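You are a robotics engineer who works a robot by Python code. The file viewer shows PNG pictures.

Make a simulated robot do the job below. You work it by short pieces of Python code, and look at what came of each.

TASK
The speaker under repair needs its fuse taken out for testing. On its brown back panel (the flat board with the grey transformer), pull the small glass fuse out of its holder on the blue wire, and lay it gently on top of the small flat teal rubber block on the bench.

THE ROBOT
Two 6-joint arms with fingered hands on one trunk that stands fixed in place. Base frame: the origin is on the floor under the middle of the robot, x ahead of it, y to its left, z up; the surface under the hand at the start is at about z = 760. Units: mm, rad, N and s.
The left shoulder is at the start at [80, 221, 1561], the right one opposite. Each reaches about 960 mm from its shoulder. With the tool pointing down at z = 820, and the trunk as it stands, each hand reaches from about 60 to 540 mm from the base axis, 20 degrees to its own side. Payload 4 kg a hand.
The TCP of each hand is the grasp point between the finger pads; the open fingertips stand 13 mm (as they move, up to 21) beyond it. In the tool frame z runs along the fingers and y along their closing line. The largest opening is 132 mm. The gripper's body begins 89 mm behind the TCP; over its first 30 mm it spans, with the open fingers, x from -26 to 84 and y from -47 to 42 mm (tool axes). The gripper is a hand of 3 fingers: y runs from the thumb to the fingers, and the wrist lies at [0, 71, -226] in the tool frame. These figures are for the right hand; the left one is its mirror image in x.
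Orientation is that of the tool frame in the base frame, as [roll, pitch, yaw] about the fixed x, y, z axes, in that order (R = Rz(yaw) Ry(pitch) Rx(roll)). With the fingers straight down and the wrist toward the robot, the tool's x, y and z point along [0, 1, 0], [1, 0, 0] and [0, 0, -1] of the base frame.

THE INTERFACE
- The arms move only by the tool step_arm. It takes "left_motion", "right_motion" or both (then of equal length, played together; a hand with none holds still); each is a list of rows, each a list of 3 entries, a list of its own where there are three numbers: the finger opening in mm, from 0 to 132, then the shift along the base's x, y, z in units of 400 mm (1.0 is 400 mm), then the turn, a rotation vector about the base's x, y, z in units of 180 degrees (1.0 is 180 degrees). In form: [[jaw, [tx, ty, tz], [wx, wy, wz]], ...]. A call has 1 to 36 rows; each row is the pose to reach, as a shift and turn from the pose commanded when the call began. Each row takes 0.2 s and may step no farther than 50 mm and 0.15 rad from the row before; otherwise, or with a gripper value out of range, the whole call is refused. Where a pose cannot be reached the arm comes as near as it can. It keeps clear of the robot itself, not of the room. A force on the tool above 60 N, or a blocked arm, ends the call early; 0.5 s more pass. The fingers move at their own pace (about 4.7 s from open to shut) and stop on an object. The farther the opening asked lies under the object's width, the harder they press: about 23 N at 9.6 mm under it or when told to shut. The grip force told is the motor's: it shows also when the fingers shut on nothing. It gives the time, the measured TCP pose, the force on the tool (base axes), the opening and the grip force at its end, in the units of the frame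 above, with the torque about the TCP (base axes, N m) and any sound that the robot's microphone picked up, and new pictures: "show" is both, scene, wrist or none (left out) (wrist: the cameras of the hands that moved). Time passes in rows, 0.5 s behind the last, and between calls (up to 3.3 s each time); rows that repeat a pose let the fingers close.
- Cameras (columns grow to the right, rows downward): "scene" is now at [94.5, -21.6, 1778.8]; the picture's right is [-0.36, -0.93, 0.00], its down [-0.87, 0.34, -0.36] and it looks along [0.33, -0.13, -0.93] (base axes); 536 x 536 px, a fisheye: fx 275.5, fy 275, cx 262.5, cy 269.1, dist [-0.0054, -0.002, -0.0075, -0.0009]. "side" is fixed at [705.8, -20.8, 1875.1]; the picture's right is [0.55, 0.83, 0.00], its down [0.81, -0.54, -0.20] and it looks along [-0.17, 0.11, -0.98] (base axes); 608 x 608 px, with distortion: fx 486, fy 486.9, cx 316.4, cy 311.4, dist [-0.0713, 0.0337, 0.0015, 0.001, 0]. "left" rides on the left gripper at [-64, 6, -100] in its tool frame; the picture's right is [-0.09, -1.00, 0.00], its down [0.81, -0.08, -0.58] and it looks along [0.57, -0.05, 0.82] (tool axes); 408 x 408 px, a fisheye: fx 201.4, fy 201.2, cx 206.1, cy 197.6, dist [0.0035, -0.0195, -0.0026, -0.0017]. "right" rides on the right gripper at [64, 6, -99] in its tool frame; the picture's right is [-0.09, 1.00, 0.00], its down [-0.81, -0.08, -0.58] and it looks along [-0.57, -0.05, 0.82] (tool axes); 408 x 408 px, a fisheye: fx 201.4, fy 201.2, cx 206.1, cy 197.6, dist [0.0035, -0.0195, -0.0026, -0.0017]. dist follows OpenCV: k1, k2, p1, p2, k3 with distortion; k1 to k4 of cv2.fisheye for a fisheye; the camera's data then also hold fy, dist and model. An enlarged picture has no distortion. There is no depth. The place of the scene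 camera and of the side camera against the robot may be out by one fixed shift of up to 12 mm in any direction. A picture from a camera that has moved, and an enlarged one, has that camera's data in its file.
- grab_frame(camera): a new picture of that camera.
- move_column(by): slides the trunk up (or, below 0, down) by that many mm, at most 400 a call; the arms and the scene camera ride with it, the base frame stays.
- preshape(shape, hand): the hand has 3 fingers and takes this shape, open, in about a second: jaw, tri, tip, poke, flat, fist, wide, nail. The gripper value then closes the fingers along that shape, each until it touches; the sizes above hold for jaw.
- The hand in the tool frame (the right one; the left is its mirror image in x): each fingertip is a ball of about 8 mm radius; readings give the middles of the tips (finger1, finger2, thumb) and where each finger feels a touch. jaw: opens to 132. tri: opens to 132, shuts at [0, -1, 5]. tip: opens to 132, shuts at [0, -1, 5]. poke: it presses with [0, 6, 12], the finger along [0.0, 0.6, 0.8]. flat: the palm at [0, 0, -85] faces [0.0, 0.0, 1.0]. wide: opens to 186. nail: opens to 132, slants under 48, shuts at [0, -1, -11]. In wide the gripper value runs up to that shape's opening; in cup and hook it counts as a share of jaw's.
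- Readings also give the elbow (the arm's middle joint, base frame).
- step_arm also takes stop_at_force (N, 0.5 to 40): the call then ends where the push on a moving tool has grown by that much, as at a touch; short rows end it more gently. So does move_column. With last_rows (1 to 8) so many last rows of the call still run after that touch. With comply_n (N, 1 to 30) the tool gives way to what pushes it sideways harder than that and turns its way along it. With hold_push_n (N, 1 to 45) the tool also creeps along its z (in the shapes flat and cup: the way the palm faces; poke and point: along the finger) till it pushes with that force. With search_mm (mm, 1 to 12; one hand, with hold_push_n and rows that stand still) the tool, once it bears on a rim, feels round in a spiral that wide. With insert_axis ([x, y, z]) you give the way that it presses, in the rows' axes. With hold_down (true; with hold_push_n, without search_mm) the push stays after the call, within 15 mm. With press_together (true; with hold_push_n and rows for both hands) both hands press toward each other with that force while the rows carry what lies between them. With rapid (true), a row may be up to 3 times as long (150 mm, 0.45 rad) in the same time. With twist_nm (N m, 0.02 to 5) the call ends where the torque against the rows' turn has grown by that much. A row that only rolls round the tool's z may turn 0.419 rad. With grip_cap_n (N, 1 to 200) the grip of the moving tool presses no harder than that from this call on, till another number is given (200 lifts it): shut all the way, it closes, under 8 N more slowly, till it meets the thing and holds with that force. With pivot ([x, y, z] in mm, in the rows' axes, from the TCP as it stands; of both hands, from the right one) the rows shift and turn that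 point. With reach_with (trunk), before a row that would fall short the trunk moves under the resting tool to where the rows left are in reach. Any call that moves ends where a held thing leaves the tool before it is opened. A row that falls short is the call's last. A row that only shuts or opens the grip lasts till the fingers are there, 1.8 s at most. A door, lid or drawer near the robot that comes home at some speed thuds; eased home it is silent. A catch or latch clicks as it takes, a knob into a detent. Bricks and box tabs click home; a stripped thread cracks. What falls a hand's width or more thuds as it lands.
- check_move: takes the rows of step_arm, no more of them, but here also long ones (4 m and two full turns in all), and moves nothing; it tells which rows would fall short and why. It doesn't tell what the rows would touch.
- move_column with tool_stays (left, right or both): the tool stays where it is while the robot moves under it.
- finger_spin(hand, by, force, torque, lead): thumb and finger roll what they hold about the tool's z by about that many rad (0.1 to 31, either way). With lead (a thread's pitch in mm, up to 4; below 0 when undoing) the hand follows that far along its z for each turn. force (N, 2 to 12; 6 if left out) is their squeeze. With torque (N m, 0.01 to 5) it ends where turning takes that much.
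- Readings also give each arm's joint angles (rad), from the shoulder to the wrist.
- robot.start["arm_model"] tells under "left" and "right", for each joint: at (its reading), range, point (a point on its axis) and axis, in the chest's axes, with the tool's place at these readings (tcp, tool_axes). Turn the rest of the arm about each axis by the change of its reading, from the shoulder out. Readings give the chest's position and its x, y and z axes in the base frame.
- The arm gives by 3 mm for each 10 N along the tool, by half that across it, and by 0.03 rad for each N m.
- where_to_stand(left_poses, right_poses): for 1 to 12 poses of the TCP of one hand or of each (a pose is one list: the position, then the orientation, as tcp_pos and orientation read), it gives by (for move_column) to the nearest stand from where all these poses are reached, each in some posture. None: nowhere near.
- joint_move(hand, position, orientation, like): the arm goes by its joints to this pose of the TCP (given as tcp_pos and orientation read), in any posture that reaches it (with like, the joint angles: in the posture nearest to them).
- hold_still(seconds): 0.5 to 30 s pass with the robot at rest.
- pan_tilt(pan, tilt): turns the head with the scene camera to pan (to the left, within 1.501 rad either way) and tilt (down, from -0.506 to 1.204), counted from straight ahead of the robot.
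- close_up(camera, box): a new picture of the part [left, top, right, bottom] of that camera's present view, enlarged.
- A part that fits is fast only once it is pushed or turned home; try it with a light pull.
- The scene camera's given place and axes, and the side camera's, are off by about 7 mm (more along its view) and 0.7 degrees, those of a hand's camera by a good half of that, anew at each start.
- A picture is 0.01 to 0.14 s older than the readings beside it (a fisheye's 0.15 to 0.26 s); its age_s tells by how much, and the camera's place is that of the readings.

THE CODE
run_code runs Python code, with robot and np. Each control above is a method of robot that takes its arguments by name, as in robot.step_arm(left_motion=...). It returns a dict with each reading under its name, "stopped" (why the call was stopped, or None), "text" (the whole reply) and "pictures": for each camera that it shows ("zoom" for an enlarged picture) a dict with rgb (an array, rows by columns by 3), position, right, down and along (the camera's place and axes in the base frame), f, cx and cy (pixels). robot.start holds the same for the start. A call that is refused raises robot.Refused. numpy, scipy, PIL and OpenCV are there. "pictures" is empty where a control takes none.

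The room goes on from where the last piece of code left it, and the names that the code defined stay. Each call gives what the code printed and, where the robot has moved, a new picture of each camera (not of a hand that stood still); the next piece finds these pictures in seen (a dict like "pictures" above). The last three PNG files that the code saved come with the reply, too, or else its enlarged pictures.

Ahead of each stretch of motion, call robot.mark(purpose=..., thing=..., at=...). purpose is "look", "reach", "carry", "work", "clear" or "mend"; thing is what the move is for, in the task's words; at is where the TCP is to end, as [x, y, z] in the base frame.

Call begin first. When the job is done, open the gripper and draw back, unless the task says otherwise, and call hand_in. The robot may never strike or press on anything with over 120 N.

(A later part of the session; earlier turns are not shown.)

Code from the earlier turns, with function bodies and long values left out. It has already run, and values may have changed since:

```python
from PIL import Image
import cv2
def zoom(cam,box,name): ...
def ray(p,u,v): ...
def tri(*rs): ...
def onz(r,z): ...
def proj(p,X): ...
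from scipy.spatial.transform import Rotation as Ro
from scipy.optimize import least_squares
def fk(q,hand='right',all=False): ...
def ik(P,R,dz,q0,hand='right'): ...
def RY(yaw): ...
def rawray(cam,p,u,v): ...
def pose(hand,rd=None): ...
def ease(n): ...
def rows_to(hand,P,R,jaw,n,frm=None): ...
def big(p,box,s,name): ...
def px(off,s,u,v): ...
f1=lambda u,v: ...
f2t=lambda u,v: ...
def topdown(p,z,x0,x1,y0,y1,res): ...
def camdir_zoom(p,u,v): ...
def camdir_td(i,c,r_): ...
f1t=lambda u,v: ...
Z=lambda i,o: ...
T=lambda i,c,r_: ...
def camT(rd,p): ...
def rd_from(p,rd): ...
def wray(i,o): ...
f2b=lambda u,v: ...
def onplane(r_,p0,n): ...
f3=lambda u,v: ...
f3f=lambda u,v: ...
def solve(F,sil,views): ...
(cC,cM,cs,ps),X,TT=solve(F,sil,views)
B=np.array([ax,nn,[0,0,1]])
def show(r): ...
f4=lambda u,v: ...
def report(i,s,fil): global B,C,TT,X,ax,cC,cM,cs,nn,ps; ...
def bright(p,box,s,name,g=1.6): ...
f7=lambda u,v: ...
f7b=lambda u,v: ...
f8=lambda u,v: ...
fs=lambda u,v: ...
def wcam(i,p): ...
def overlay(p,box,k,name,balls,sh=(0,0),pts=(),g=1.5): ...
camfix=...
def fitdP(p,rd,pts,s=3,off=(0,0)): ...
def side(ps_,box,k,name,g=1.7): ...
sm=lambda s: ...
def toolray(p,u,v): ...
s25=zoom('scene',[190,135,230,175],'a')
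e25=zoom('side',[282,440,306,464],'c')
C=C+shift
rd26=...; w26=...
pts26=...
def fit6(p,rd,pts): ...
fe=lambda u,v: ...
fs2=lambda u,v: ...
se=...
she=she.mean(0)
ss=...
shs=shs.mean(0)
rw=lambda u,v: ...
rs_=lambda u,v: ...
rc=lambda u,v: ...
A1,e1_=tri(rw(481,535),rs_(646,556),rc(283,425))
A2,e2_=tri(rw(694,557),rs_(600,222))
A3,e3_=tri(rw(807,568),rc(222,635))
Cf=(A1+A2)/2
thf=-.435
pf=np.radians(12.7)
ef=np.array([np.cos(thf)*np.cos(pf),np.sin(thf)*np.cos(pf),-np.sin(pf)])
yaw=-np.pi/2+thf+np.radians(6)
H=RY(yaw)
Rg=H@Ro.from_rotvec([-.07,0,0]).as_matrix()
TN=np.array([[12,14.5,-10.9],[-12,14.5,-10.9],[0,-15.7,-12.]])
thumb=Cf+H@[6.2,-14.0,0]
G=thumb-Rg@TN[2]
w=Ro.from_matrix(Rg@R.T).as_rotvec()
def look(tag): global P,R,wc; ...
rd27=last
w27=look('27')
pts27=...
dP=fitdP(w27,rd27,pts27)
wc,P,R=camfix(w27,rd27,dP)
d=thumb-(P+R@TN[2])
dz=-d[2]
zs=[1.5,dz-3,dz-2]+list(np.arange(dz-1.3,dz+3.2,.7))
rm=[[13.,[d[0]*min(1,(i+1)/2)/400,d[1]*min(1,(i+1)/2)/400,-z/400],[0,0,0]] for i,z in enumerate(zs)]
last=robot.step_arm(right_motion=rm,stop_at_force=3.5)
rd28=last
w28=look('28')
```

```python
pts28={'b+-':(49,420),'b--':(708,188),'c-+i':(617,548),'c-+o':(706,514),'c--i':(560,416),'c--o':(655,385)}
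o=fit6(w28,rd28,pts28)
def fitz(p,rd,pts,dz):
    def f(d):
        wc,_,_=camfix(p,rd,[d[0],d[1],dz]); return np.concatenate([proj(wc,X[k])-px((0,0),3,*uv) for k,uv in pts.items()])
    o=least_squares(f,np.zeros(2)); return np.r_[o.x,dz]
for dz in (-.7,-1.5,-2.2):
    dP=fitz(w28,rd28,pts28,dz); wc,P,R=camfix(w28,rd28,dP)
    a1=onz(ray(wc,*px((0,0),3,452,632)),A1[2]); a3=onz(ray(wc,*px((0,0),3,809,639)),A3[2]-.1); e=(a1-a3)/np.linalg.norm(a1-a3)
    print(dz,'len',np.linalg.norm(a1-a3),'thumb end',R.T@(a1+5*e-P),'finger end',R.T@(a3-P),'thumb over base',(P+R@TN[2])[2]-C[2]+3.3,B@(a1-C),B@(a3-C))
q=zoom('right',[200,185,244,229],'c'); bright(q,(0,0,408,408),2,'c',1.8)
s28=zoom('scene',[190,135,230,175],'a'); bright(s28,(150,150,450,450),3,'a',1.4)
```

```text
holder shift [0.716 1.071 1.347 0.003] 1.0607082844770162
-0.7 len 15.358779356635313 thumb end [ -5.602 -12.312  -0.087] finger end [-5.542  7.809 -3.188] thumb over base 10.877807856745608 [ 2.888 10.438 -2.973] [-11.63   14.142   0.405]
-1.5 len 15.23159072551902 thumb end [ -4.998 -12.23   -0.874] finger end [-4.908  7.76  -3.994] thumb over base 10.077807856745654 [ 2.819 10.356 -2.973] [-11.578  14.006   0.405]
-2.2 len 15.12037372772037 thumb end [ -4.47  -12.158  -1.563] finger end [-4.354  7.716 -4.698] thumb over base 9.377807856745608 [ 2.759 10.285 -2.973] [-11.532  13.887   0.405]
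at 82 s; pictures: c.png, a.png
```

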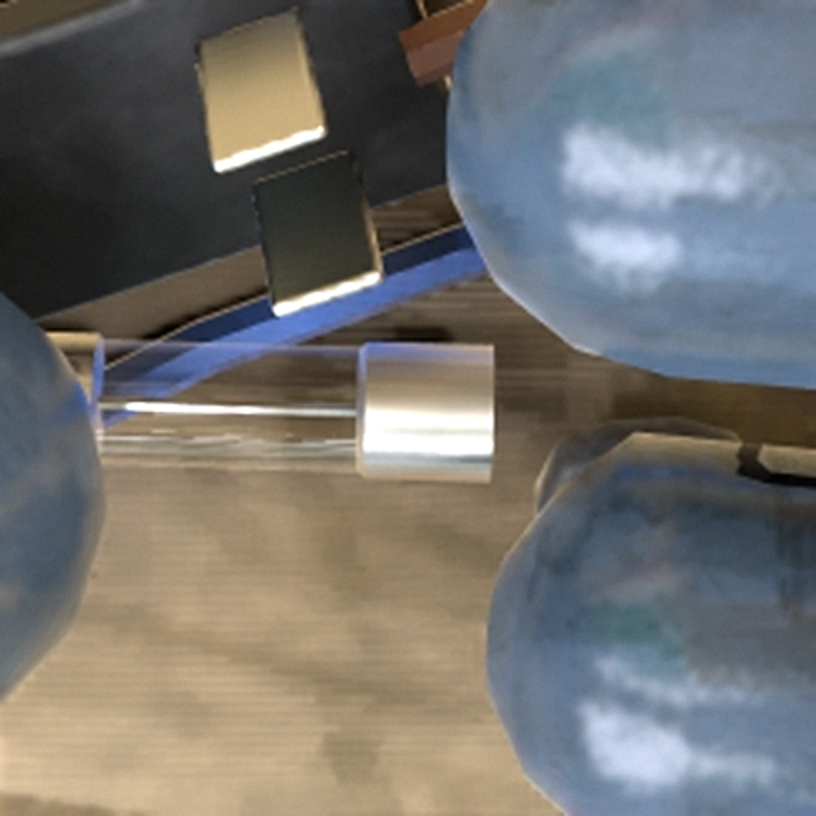

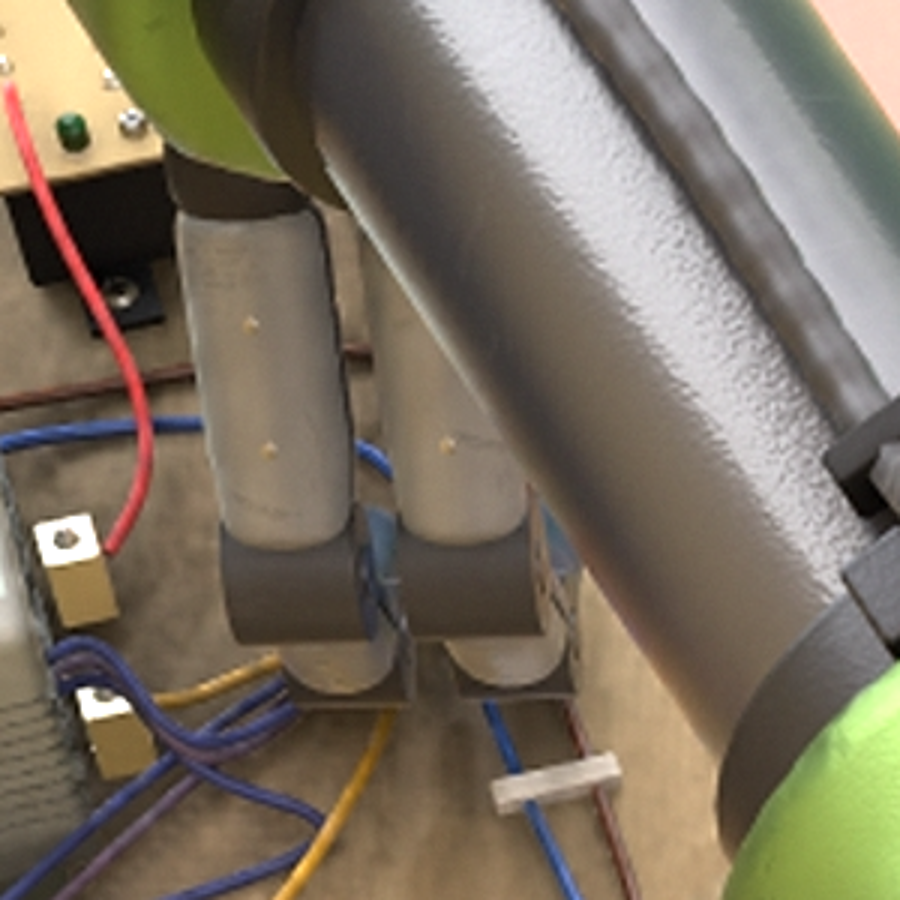

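```python
dP=fitz(w28,rd28,pts28,-1.4); wc,P,R=camfix(w28,rd28,dP); qc,_,_=camfix(q,rd28,dP)
def drawfuse(cam,a1,a3,box,k):
    e=(a1-a3)/np.linalg.norm(a1-a3); u=np.cross(e,[0,0,1]);u/=np.linalg.norm(u);v=np.cross(e,u)
    im=np.array(Image.fromarray(cam['rgb']).crop(box).resize(((box[2]-box[0])*k,(box[3]-box[1])*k),Image.BICUBIC)); im=np.clip(im*1.7,0,255).astype(np.uint8)
    if a1 is not None:
        for c_ in (a3,a3+5*e,a1):
            cv2.polylines(im,[np.array([((proj(cam,c_+2.6*(u*np.cos(t)+v*np.sin(t)))-box[:2]+.5)*k-.5).round().astype(int) for t in np.linspace(0,6.28,40)])],True,(255,0,0),1)
    return im
ims=[]
for z3,z1 in ((0,0),(-1.5,-.4),(-3,-.8)):
    a1=onz(ray(wc,*px((0,0),3,452,632)),A1[2]+z1); a3=onz(ray(wc,*px((0,0),3,808,639)),A3[2]+z3); e=(a1-a3)/np.linalg.norm(a1-a3)
    print(z3,np.linalg.norm(a1-a3),R.T@(a1+5*e-P),R.T@(a3-P))
    ims.append(drawfuse(qc,a1,a3,(15,160,275,250),5))
Image.fromarray(np.vstack(ims)).save('a.png')
```

```text
0 15.217030368246759 [ -5.102 -12.234  -0.74 ] [-4.902  7.718 -3.996]
-1.5 15.226931916834724 [ -5.118 -12.315  -0.707] [-6.09   7.81  -2.486]
-3 15.369629143304321 [ -5.138 -12.352  -0.675] [-7.277  7.903 -0.976]
at 82 s; pictures: a.png
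```

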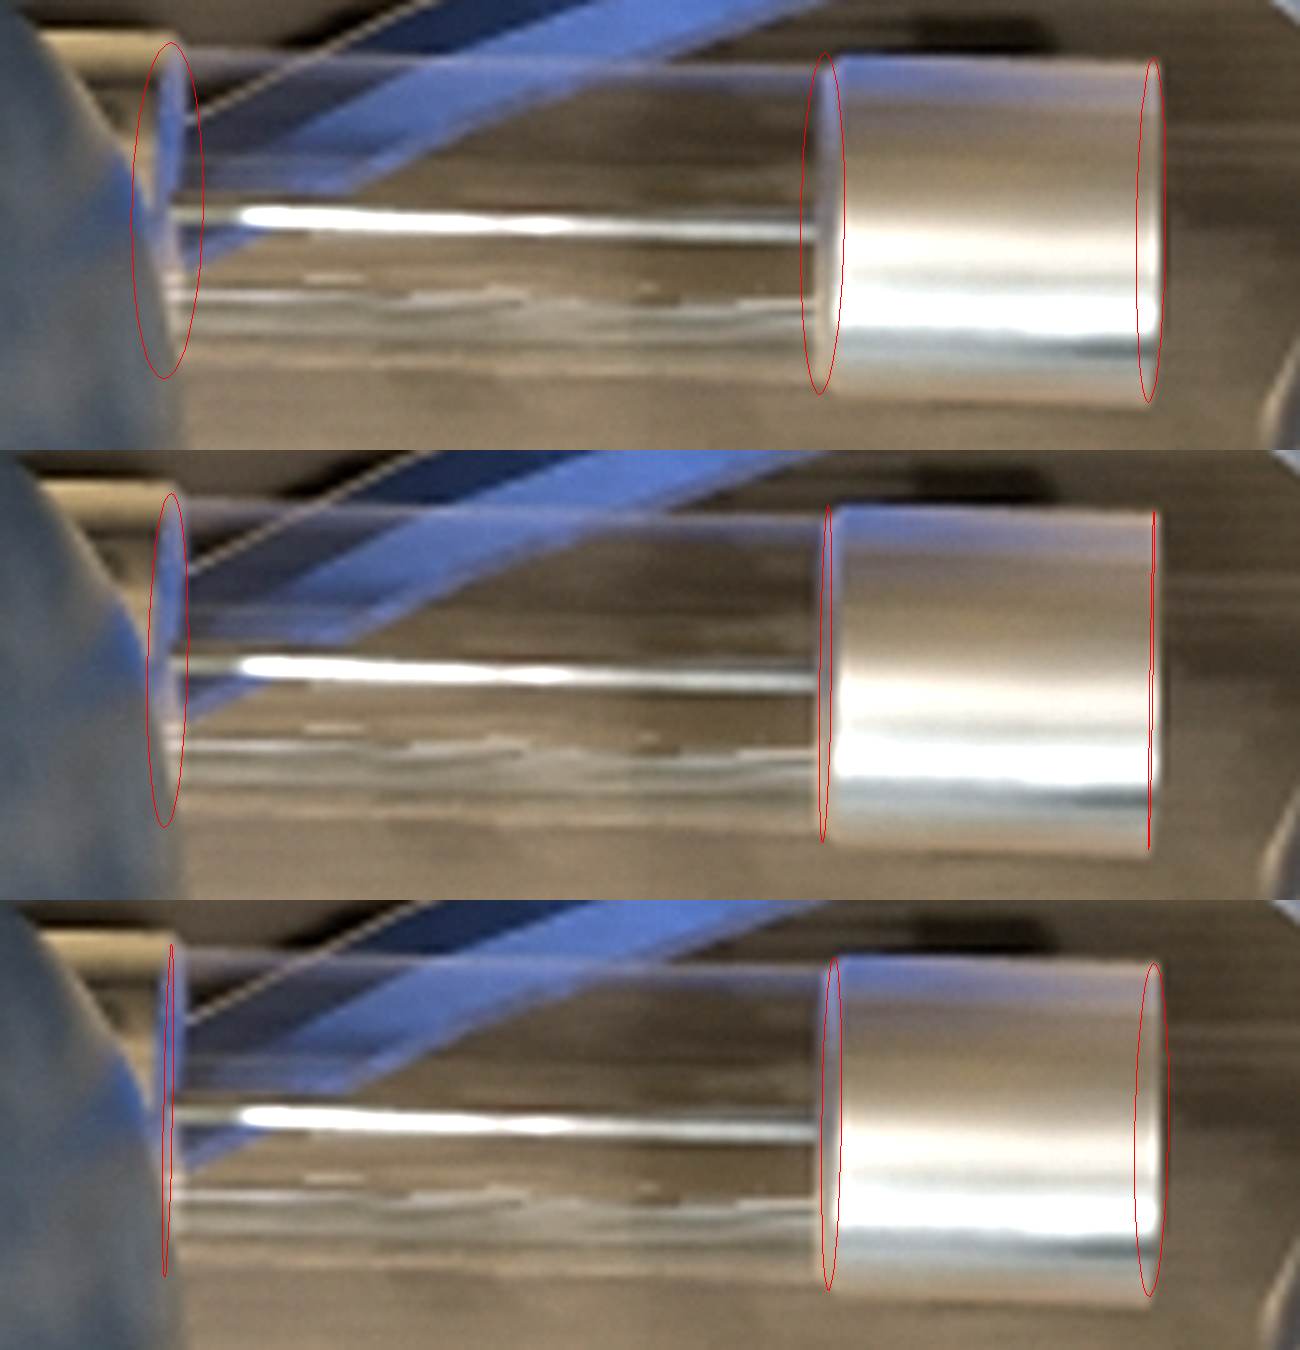

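```python
robot.mark(purpose="mend",thing="glass fuse",at=[745,-106.5,776])
R1=R@Ro.from_rotvec([.075,0,0]).as_matrix(); pv=np.array([0,-13.2,-1.5])
d=R@pv-R1@pv+H@[.5,-0.3,0]; w=Ro.from_matrix(R1@R.T).as_rotvec(); print(d)
rm=[[13.,(d*s/400).tolist(),(w*s/np.pi).tolist()] for s in (.3,.75,1,1)]
last=robot.step_arm(right_motion=rm); show(last)
rd29=last; w29=look('29'); q=zoom('right',[200,185,244,229],'c'); bright(q,(0,130,300,290),4,'c',1.8)
```

```text
[ 0.199 -0.596 -0.993]
time: 83.7
right_tcp_pos: [743.7, -106.1, 776.9]
right_orientation: [-3.137, 0.006, -1.895]
right_contact_force: [0.0, 0.0, 0.9]
right_ft_torque: [0.01, 0.02, 0.02]
right_opening: 12.5
right_grasp_force: 0.0
right_shape: nail
right_fingertips: [[12.2, 13.8, -11.5], [-11.9, 15.0, -9.6], [-0.9, -15.7, -11.2]]
right_touch: [-, -, [3.0, -14.4, -1.0]]
right_joint angles: [-0.223, 0.686, 0.0, 1.093, -0.368, -1.175, -2.555]
right_elbow: [341.4, -161.1, 969.4]
right joints allow a turn about the tool's z of: [1.047, -0.349]
{'right_tcp_pos': array([ 746.243, -107.677,  777.148]), 'right_orientation': array([-3.137,  0.003, -1.896]), 'right_fingertips': [[12.2, 13.8, -11.5], [-11.9, 15.0, -9.6], [-0.9, -15.7, -11.2]]}
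[16.892 16.138 -9.572]
[-7.108 16.252 -9.655]
[  4.753 -14.    -10.839]
at 84 s; pictures: scene, right, side, b.png, c.png
```

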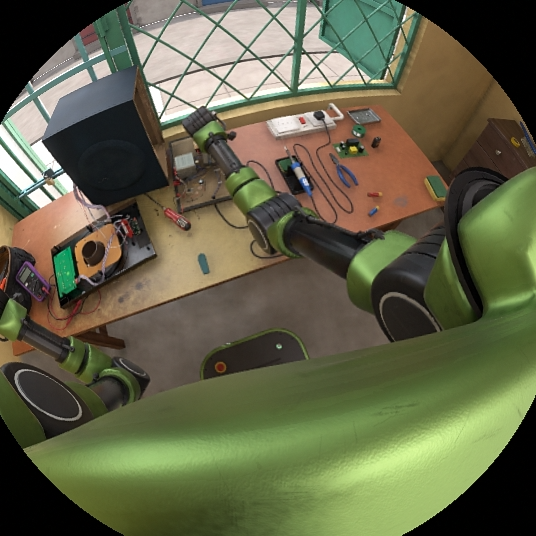

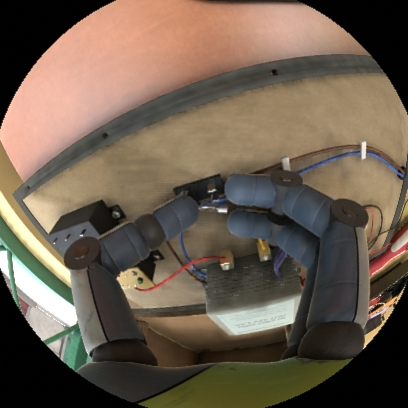

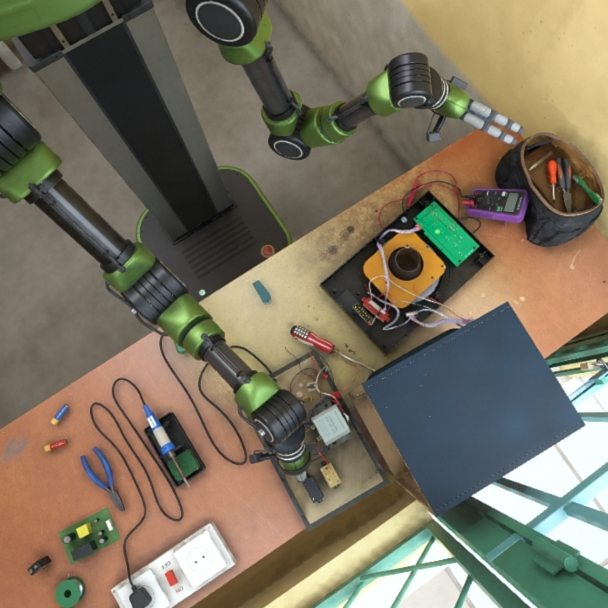

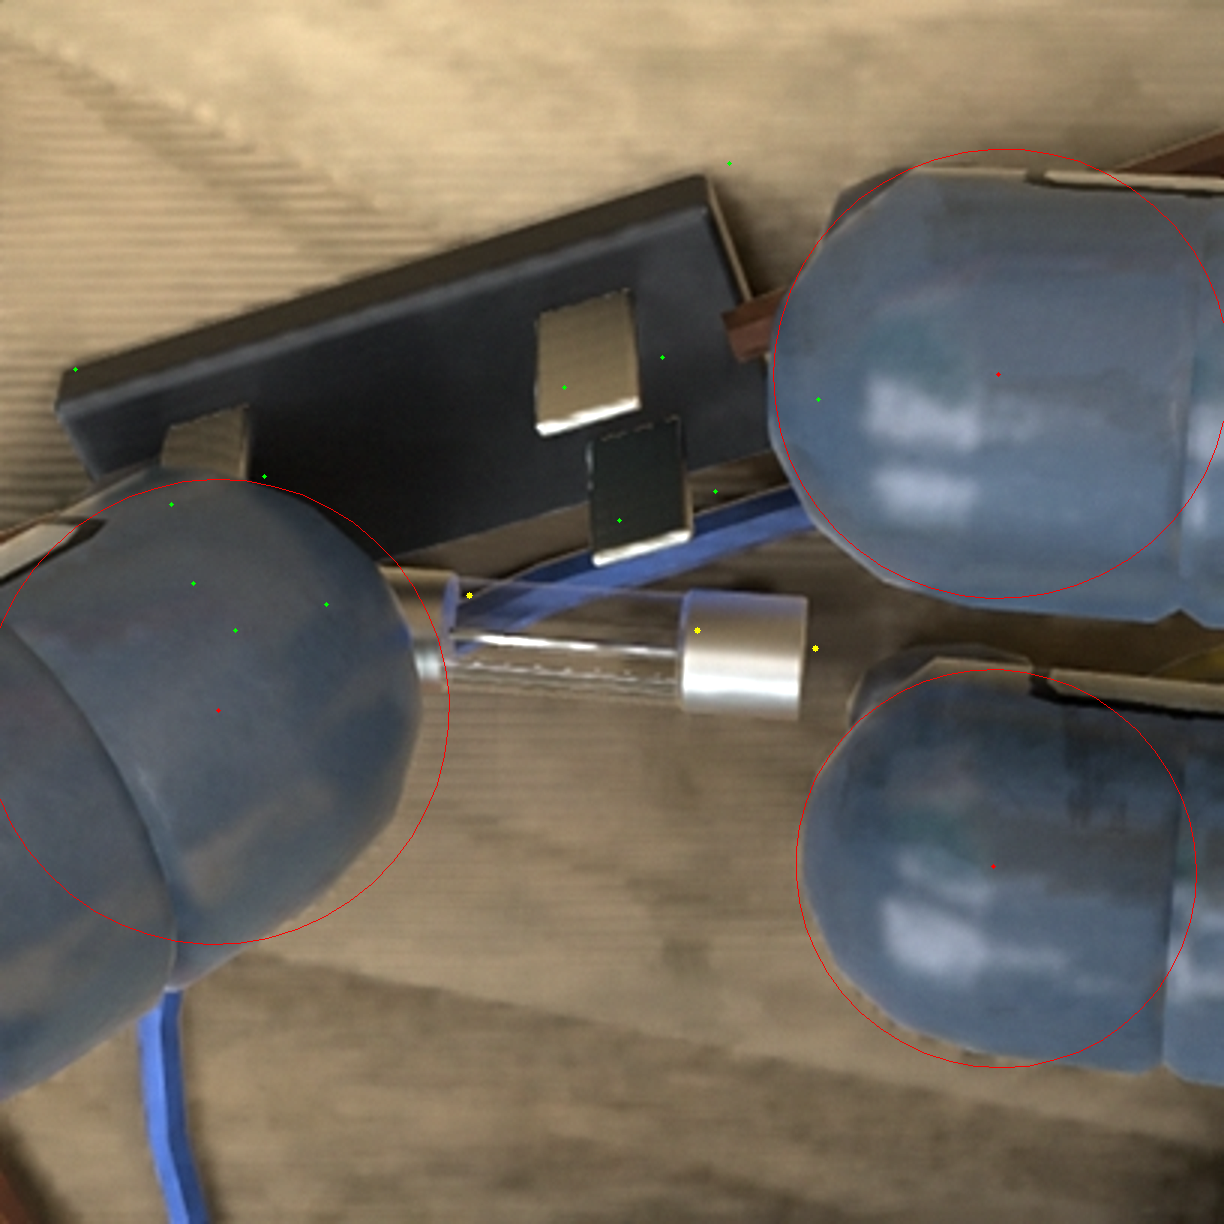

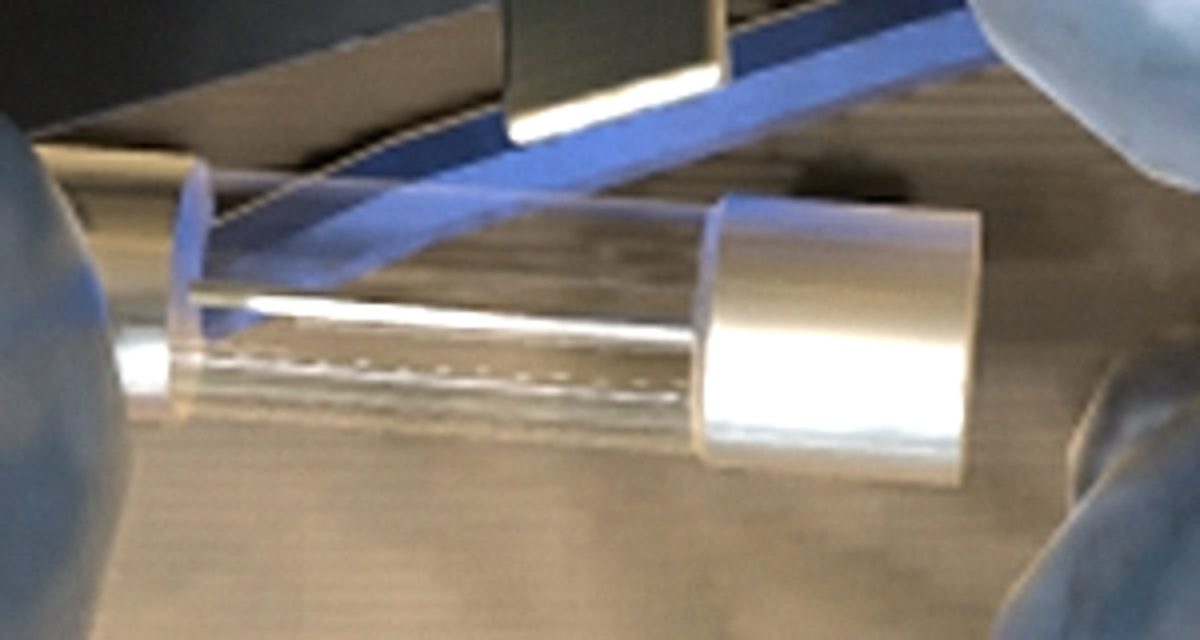

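```python
import inspect
print(last['text'])
p=zoom('right',[170,162,256,248],'c0')
```

```text
time: 83.7
left_tcp_pos: [441.1, 592.7, 1006.6]
left_orientation: [1.979, -0.664, 2.018]
left_contact_force: [0.4, 0.0, 0.0]
left_ft_torque: [-0.01, 0.0, 0.0]
left_opening: 131.7
left_grasp_force: 0.0
left_shape: jaw
left_fingertips: [[-11.8, 73.9, 4.8], [12.3, 73.9, 5.6], [-0.1, -74.7, 4.5]]
left_joint angles: [0.719, 0.136, 0.0, 2.396, -0.436, -1.817, -0.7]
left_elbow: [148.3, 280.5, 869.9]
right_tcp_pos: [743.7, -106.1, 776.9]
right_orientation: [-3.137, 0.006, -1.895]
right_contact_force: [0.0, 0.0, 0.9]
right_ft_torque: [0.01, 0.02, 0.02]
right_opening: 12.5
right_grasp_force: 0.0
right_shape: nail
right_fingertips: [[12.2, 13.8, -11.5], [-11.9, 15.0, -9.6], [-0.9, -15.7, -11.2]]
right_touch: [-, -, [3.0, -14.4, -1.0]]
right_joint angles: [-0.223, 0.686, 0.0, 1.093, -0.368, -1.175, -2.555]
right_elbow: [341.4, -161.1, 969.4]
right joints allow a turn about the tool's z of: [1.047, -0.349]
trunk travel left (down, up): [-489.0, 351.0]
chest position: [3.2, 1.1, 1236.4]
chest axes: [[1.0, 0.0, -0.0026], [0.0, 1.0, -0.0009], [0.0026, 0.0009, 1.0]]
head pan, tilt: [-0.37, 1.201]
at 84 s; pictures: c0.png
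```

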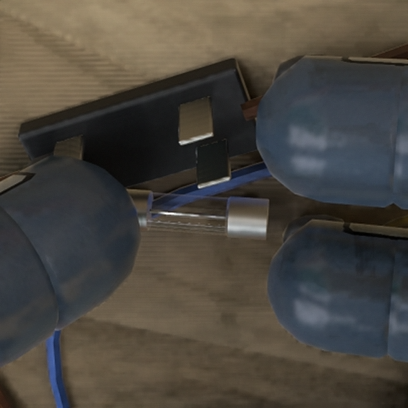

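```python
robot.mark(purpose='mend',thing='glass fuse',at=[745,-107,777])
last=robot.step_arm(right_motion=[[0,[0,0,0],[0,0,0]]]*5,grip_cap_n=4,hold_push_n=1.5)
show(last)
w30=zoom('right',[170,162,256,248],'c0'); bright(w30,(0,0,408,408),3,'c0',1.5)
t=np.array(last['right_fingertips']); print(t[1]-t[2], t[0]-t[2])
```

```text
time: 86.0
right_tcp_pos: [743.3, -106.1, 776.5]
right_orientation: [-3.139, 0.006, -1.895]
right_contact_force: [0.7, -0.4, 1.6]
right_mean force: [0.86, -0.7, 1.72]
right_ft_torque: [0.0, 0.02, 0.04]
right_opening: 4.4
right_grasp_force: 3.8
right_shape: nail
right_fingertips: [[12.5, 2.8, -12.2], [-11.4, 13.3, -9.7], [-0.1, -14.1, -12.9]]
right_touch: [-, [-7.6, 8.9, -1.8], [-3.4, -12.2, -1.3]]
right_joint angles: [-0.223, 0.686, 0.0, 1.093, -0.367, -1.175, -2.555]
right_elbow: [341.4, -161.1, 969.4]
right joints allow a turn about the tool's z of: [1.047, -0.349]
[-11.3  27.4   3.2] [12.6 16.9  0.7]
at 86 s; pictures: scene, right, side, c0.png
```

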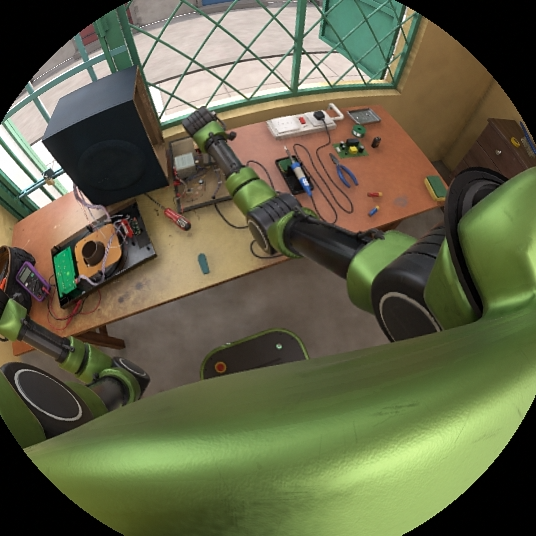

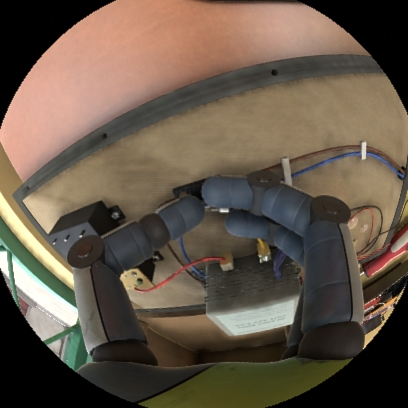

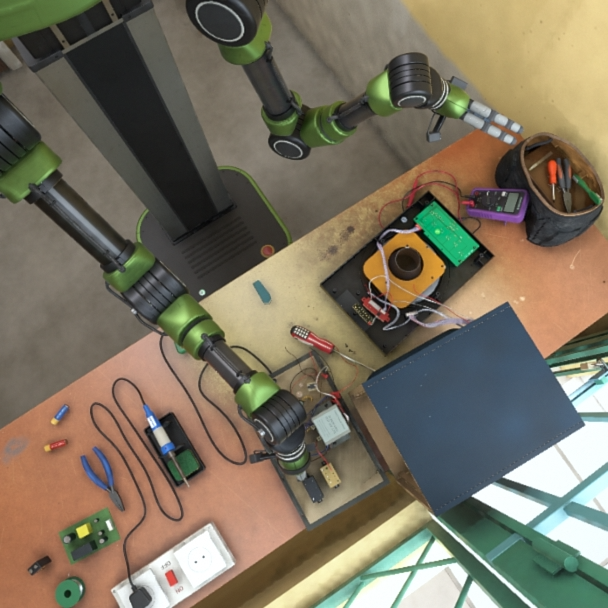

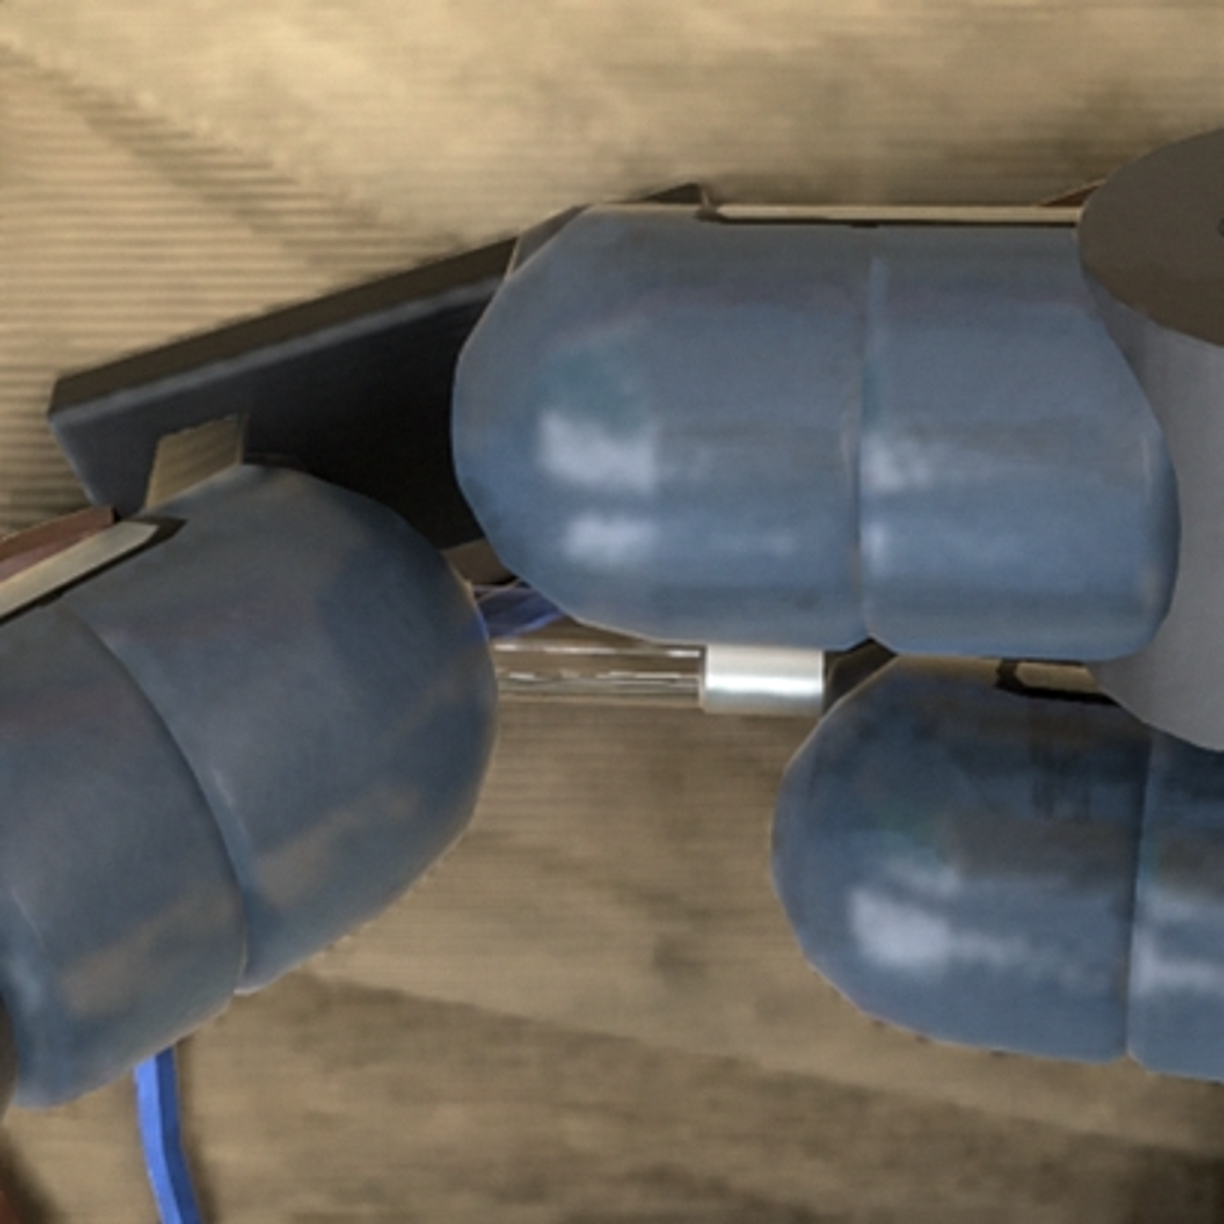

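```python
robot.mark(purpose='carry',thing='glass fuse',at=[744,-106,785])
zs=[0.3,0.8,1.6,2.8,4.3,5.8,7.2,8]
last=robot.step_arm(right_motion=[[0,[0,0,z/400],[0,0,0]] for z in zs])
show(last)
w31=zoom('right',[170,162,256,248],'c0'); bright(w31,(0,0,408,408),3,'c0',1.5)
t=np.array(last['right_fingertips']); print(t[1]-t[2], t[0]-t[2])
```

```text
time: 87.8
right_tcp_pos: [744.9, -106.5, 781.7]
right_orientation: [-3.139, 0.006, -1.895]
right_contact_force: [-0.1, 0.9, 0.8]
right_ft_torque: [0.01, -0.01, -0.06]
right_opening: 4.2
right_grasp_force: 4.1
right_shape: nail
right_fingertips: [[12.5, 2.8, -12.2], [-11.3, 13.6, -9.8], [-1.0, -12.7, -11.5]]
right_touch: [-, [-6.6, 9.3, -2.7], [-4.3, -10.3, -2.3]]
right_joint angles: [-0.223, 0.688, 0.0, 1.108, -0.365, -1.192, -2.562]
right_elbow: [341.5, -162.4, 972.3]
right joints allow a turn about the tool's z of: [1.222, -0.349]
[-10.3  26.3   1.7] [13.5 15.5 -0.7]
at 88 s; pictures: scene, right, side, c0.png
```

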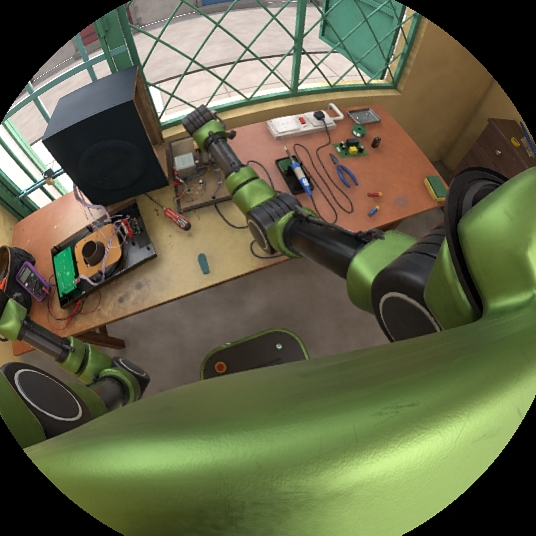

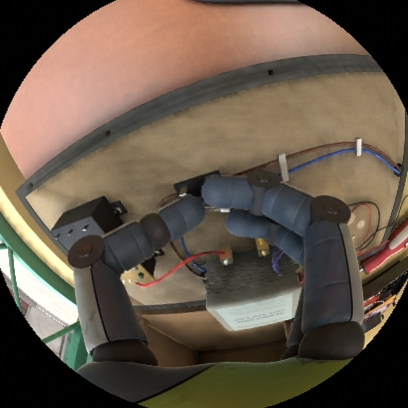

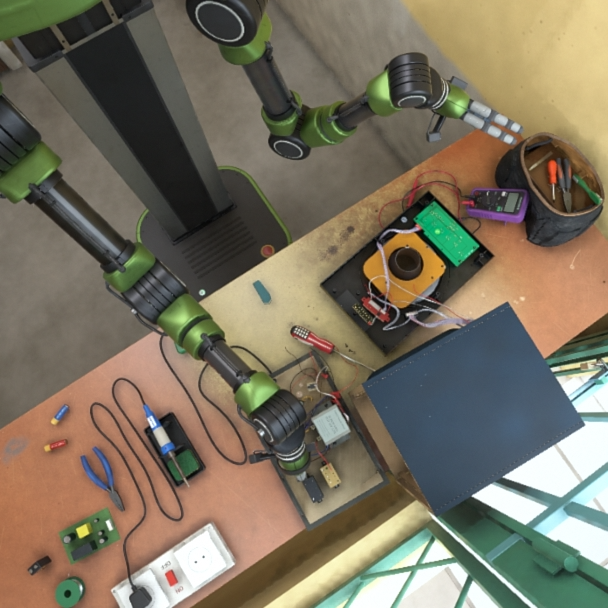

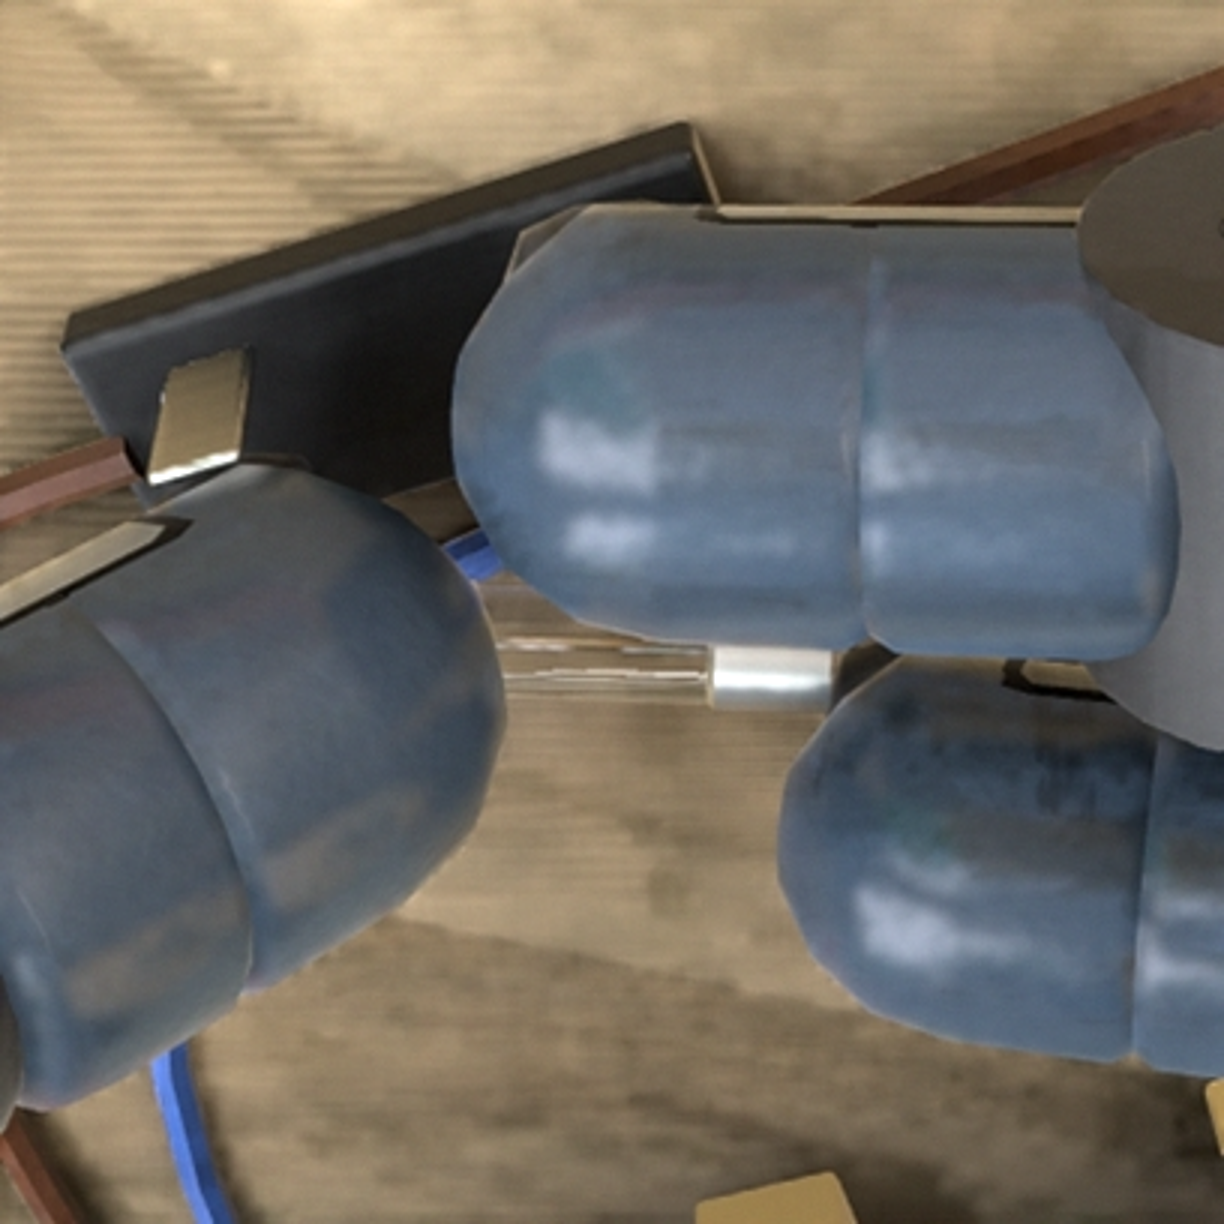

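```python
last=robot.hold_still(seconds=1.5)
show(last)
w32=zoom('right',[170,162,256,248],'c0')
a=w31['rgb'][170:260,130:330]; b=w32['rgb'][170:260,130:330]
d=np.clip(128+2*(b.astype(int)-a),0,255).astype(np.uint8)
im=Image.fromarray(np.vstack([np.clip(a*1.5,0,255).astype(np.uint8),np.clip(b*1.5,0,255).astype(np.uint8),d])); im.resize((im.width*5,im.height*5),Image.BICUBIC).save('c0.png')
t=np.array(last['right_fingertips']); print(t[1]-t[2], t[0]-t[2])
print(rd_from(w31,last),rd_from(w32,last))
```

```text
time: 89.3
right_tcp_pos: [744.9, -106.5, 781.8]
right_orientation: [-3.139, 0.006, -1.895]
right_contact_force: [-0.2, 0.8, -0.1]
right_mean force: [-0.07, -0.13, -0.07]
right_ft_torque: [0.02, 0.0, -0.03]
right_opening: 4.2
right_grasp_force: 4.3
right_shape: nail
right_fingertips: [[12.5, 2.8, -12.2], [-11.3, 13.6, -9.8], [-1.0, -12.7, -11.5]]
right_touch: [-, [-6.6, 9.4, -1.2], [-4.4, -11.1, -2.4]]
right_joint angles: [-0.223, 0.688, 0.0, 1.108, -0.365, -1.192, -2.562]
right_elbow: [341.5, -162.4, 972.3]
[-10.3  26.3   1.7] [13.5 15.5 -0.7]
{'right_tcp_pos': array([ 744.049, -106.512,  782.547]), 'right_orientation': array([-3.138,  0.002, -1.894]), 'right_fingertips': [[12.5, 2.8, -12.2], [-11.3, 13.6, -9.8], [-1.0, -12.7, -11.5]]} {'right_tcp_pos': array([ 744.154, -106.526,  782.64 ]), 'right_orientation': array([-3.138,  0.002, -1.894]), 'right_fingertips': [[12.5, 2.8, -12.2], [-11.3, 13.6, -9.8], [-1.0, -12.7, -11.5]]}
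at 89 s; pictures: scene, side, c0.png
```

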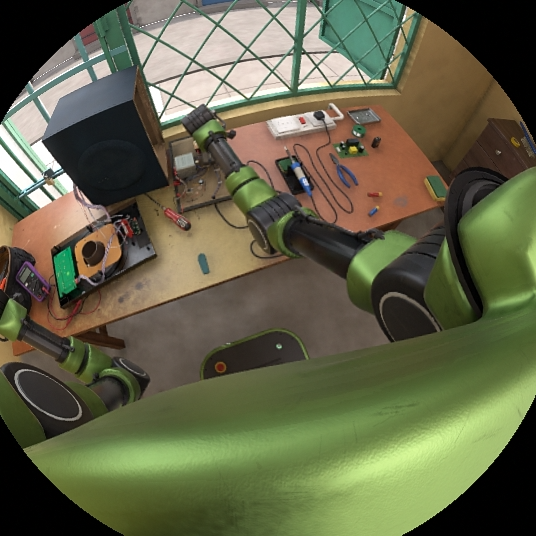

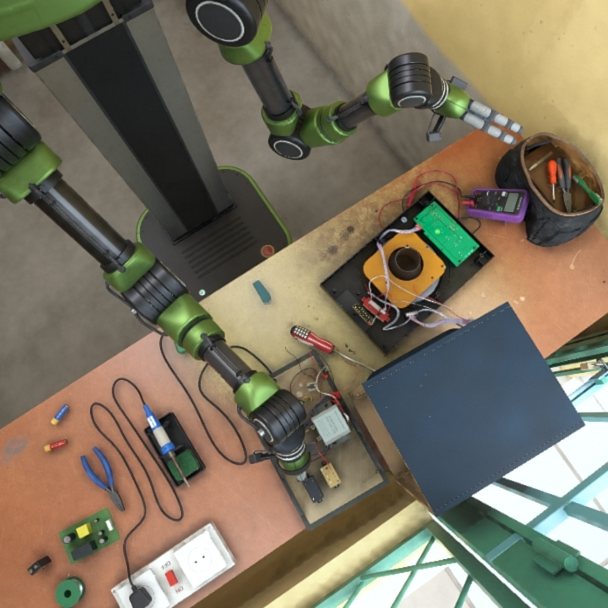

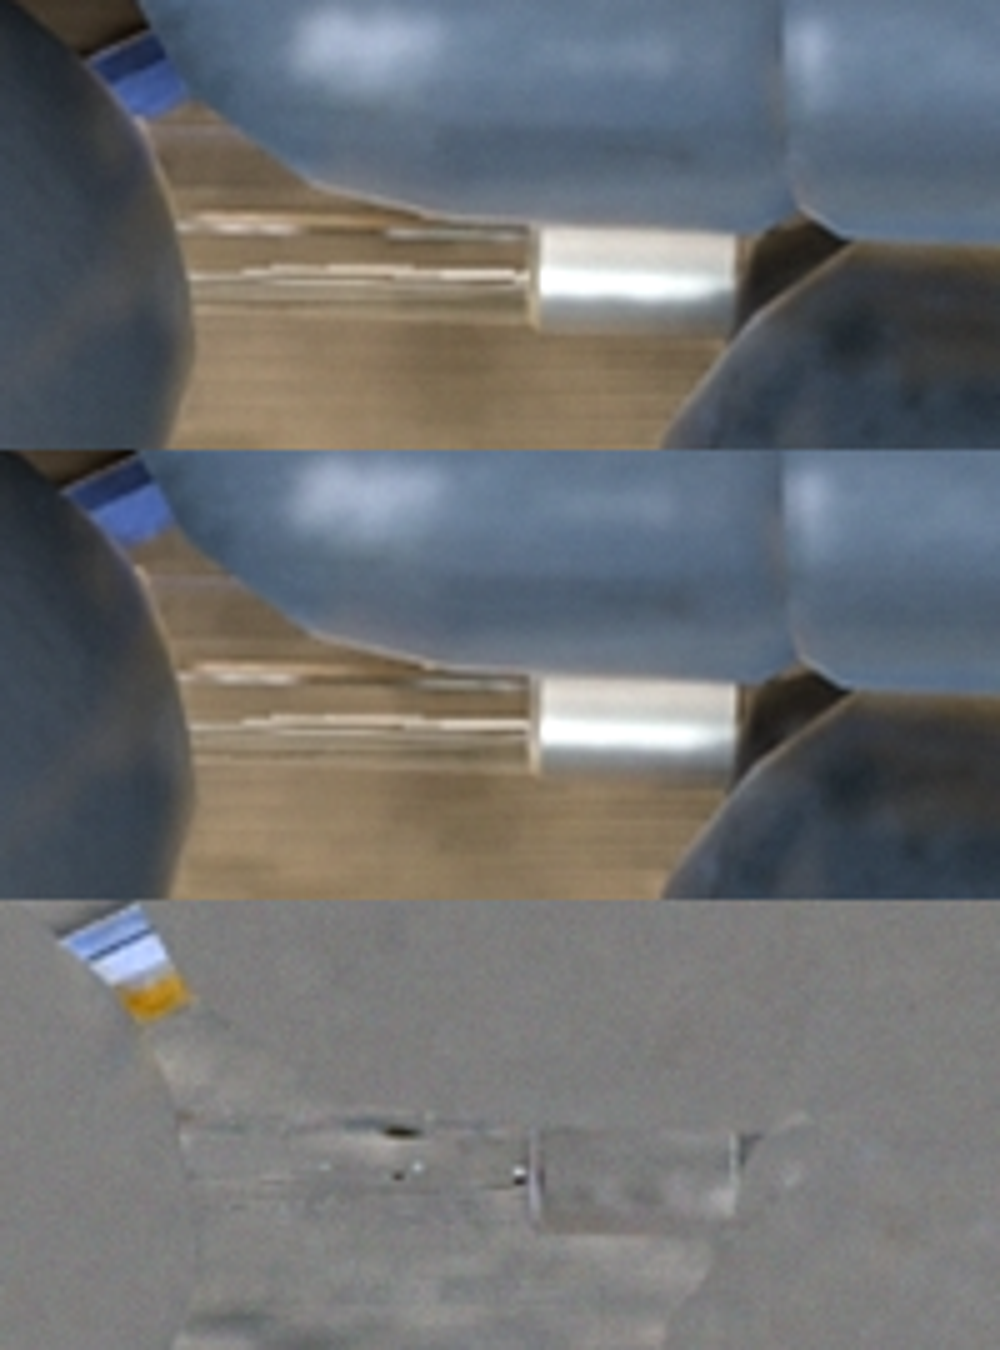

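```python
P0=np.array([744.4,-106.5,782.3]); R0=Ro.from_euler('xyz',[-3.139,0.004,-1.895]).as_matrix()
R1=RY(-1.895)@Ro.from_rotvec([0.06,0,0]).as_matrix()
FO=np.array([-6,-1.5,-2.3])
P1=np.array([410,21.5,769.1+14])-R1@FO
print(P1)
n=34
w=Ro.from_matrix(R1@R0.T).as_rotvec()
smo=lambda u:(lambda v:3*v*v-2*v**3)(np.clip(u,0,1))
rowsC=[]
for i in range(1,n+1):
    u=i/n
    s=smo((u-0.08)/0.86)
    p=P0+(P1-P0)*s
    p[1]+=-18*np.sin(np.pi*s)
    p[2]=P0[2]+(814-P0[2])*smo(u/0.28)+(P1[2]-814)*smo((u-0.7)/0.3)
    rowsC.append([0,((p-P0)/400).tolist(),(w*s/np.pi).tolist()])
    print(i,p.round(1))
print(robot.check_move(right_motion=rowsC)['text'])
zoom('side',[220,260,380,500],'c0')
```

```text
[406.8    16.246 780.714]
1 [ 744.4 -106.5  783.3]
2 [ 744.4 -106.5  785.9]
3 [ 744.3 -106.5  789.8]
4 [ 742.5 -106.1  794.4]
5 [ 738.6 -105.4  799.3]
6 [ 732.6 -104.2  804.2]
7 [ 724.8 -102.6  808.5]
8 [ 715.4 -100.7  811.8]
9 [704.4 -98.5 813.7]
10 [692.  -95.9 814. ]
11 [678.5 -92.9 814. ]
12 [664.  -89.5 814. ]
13 [648.6 -85.7 814. ]
14 [632.4 -81.3 814. ]
15 [615.8 -76.5 814. ]
16 [598.7 -71.1 814. ]
17 [581.5 -65.2 814. ]
18 [564.2 -58.9 814. ]
19 [547.  -52.1 814. ]
20 [530. -45. 814.]
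21 [513.5 -37.6 814. ]
22 [497.6 -30.2 814. ]
23 [482.5 -22.9 814. ]
24 [468.2 -15.8 814. ]
25 [455.1  -9.1 812.7]
26 [443.2  -2.9 810. ]
27 [432.6   2.6 806.2]
28 [423.7   7.3 801.7]
29 [416.5  11.1 796.9]
30 [411.1  13.9 792.1]
31 [407.9  15.7 787.7]
32 [406.8  16.2 784.1]
33 [406.8  16.2 781.6]
34 [406.8  16.2 780.7]
every row is in reach
right fingertips at the last pose, as now bent (base frame): [[400.0, 5.0, 793.0], [397.0, 31.0, 791.0], [419.0, 11.0, 795.0]]
at 89 s; pictures: scene, side, c0.png
```

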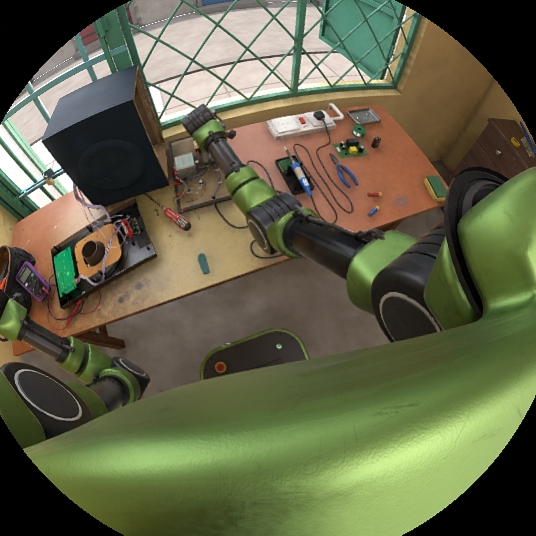

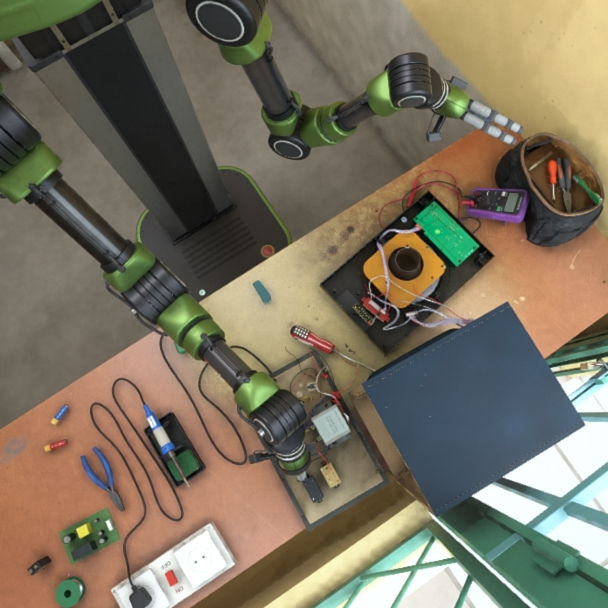

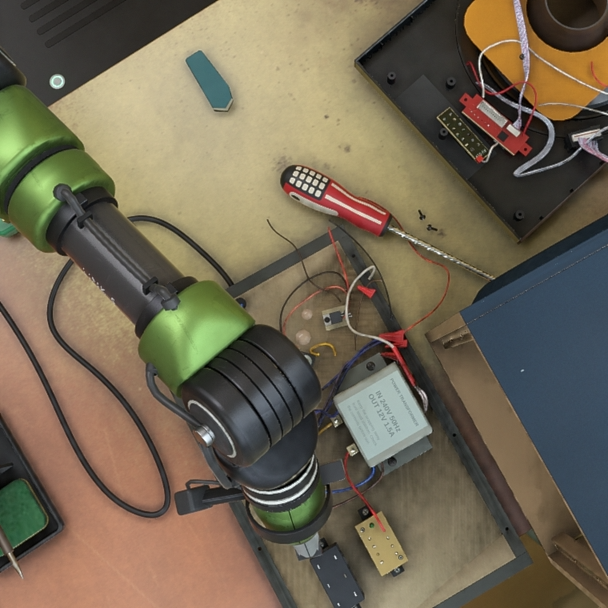

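```python
robot.mark(purpose='carry',thing='glass fuse',at=[406.8,16.2,767])
last=robot.step_arm(right_motion=rowsC)
show(last)
w33=zoom('right',[150,140,276,266],'c0'); bright(w33,(0,0,408,408),3,'c0',1.3)
t=np.array(last['right_fingertips']); print(t[1]-t[2], t[0]-t[2]); print(rd_from(w33,last))
```

```text
time: 96.6
right_tcp_pos: [408.3, 14.5, 782.7]
right_orientation: [-3.081, 0.0, -1.895]
right_contact_force: [0.7, -0.2, 0.0]
right_ft_torque: [-0.02, 0.02, 0.02]
right_opening: 4.2
right_grasp_force: 4.0
right_shape: nail
right_fingertips: [[12.0, 2.8, -12.1], [-11.3, 13.6, -9.8], [-1.0, -12.7, -11.5]]
right_touch: [-, [-7.1, 8.8, -2.1], [-4.4, -11.5, -1.7]]
right_joint angles: [-0.815, 0.021, 0.0, 2.086, -0.682, -1.693, -2.234]
right_elbow: [110.8, -188.2, 864.1]
right joints allow a turn about the tool's z of: [0.524, -0.698]
[-10.3  26.3   1.7] [13.  15.5 -0.6]
{'right_tcp_pos': array([407.376,  13.614, 782.859]), 'right_orientation': array([-3.081, -0.004, -1.896]), 'right_fingertips': [[12.0, 2.8, -12.1], [-11.3, 13.6, -9.8], [-1.0, -12.7, -11.5]]}
at 97 s; pictures: scene, right, side, c0.png
```

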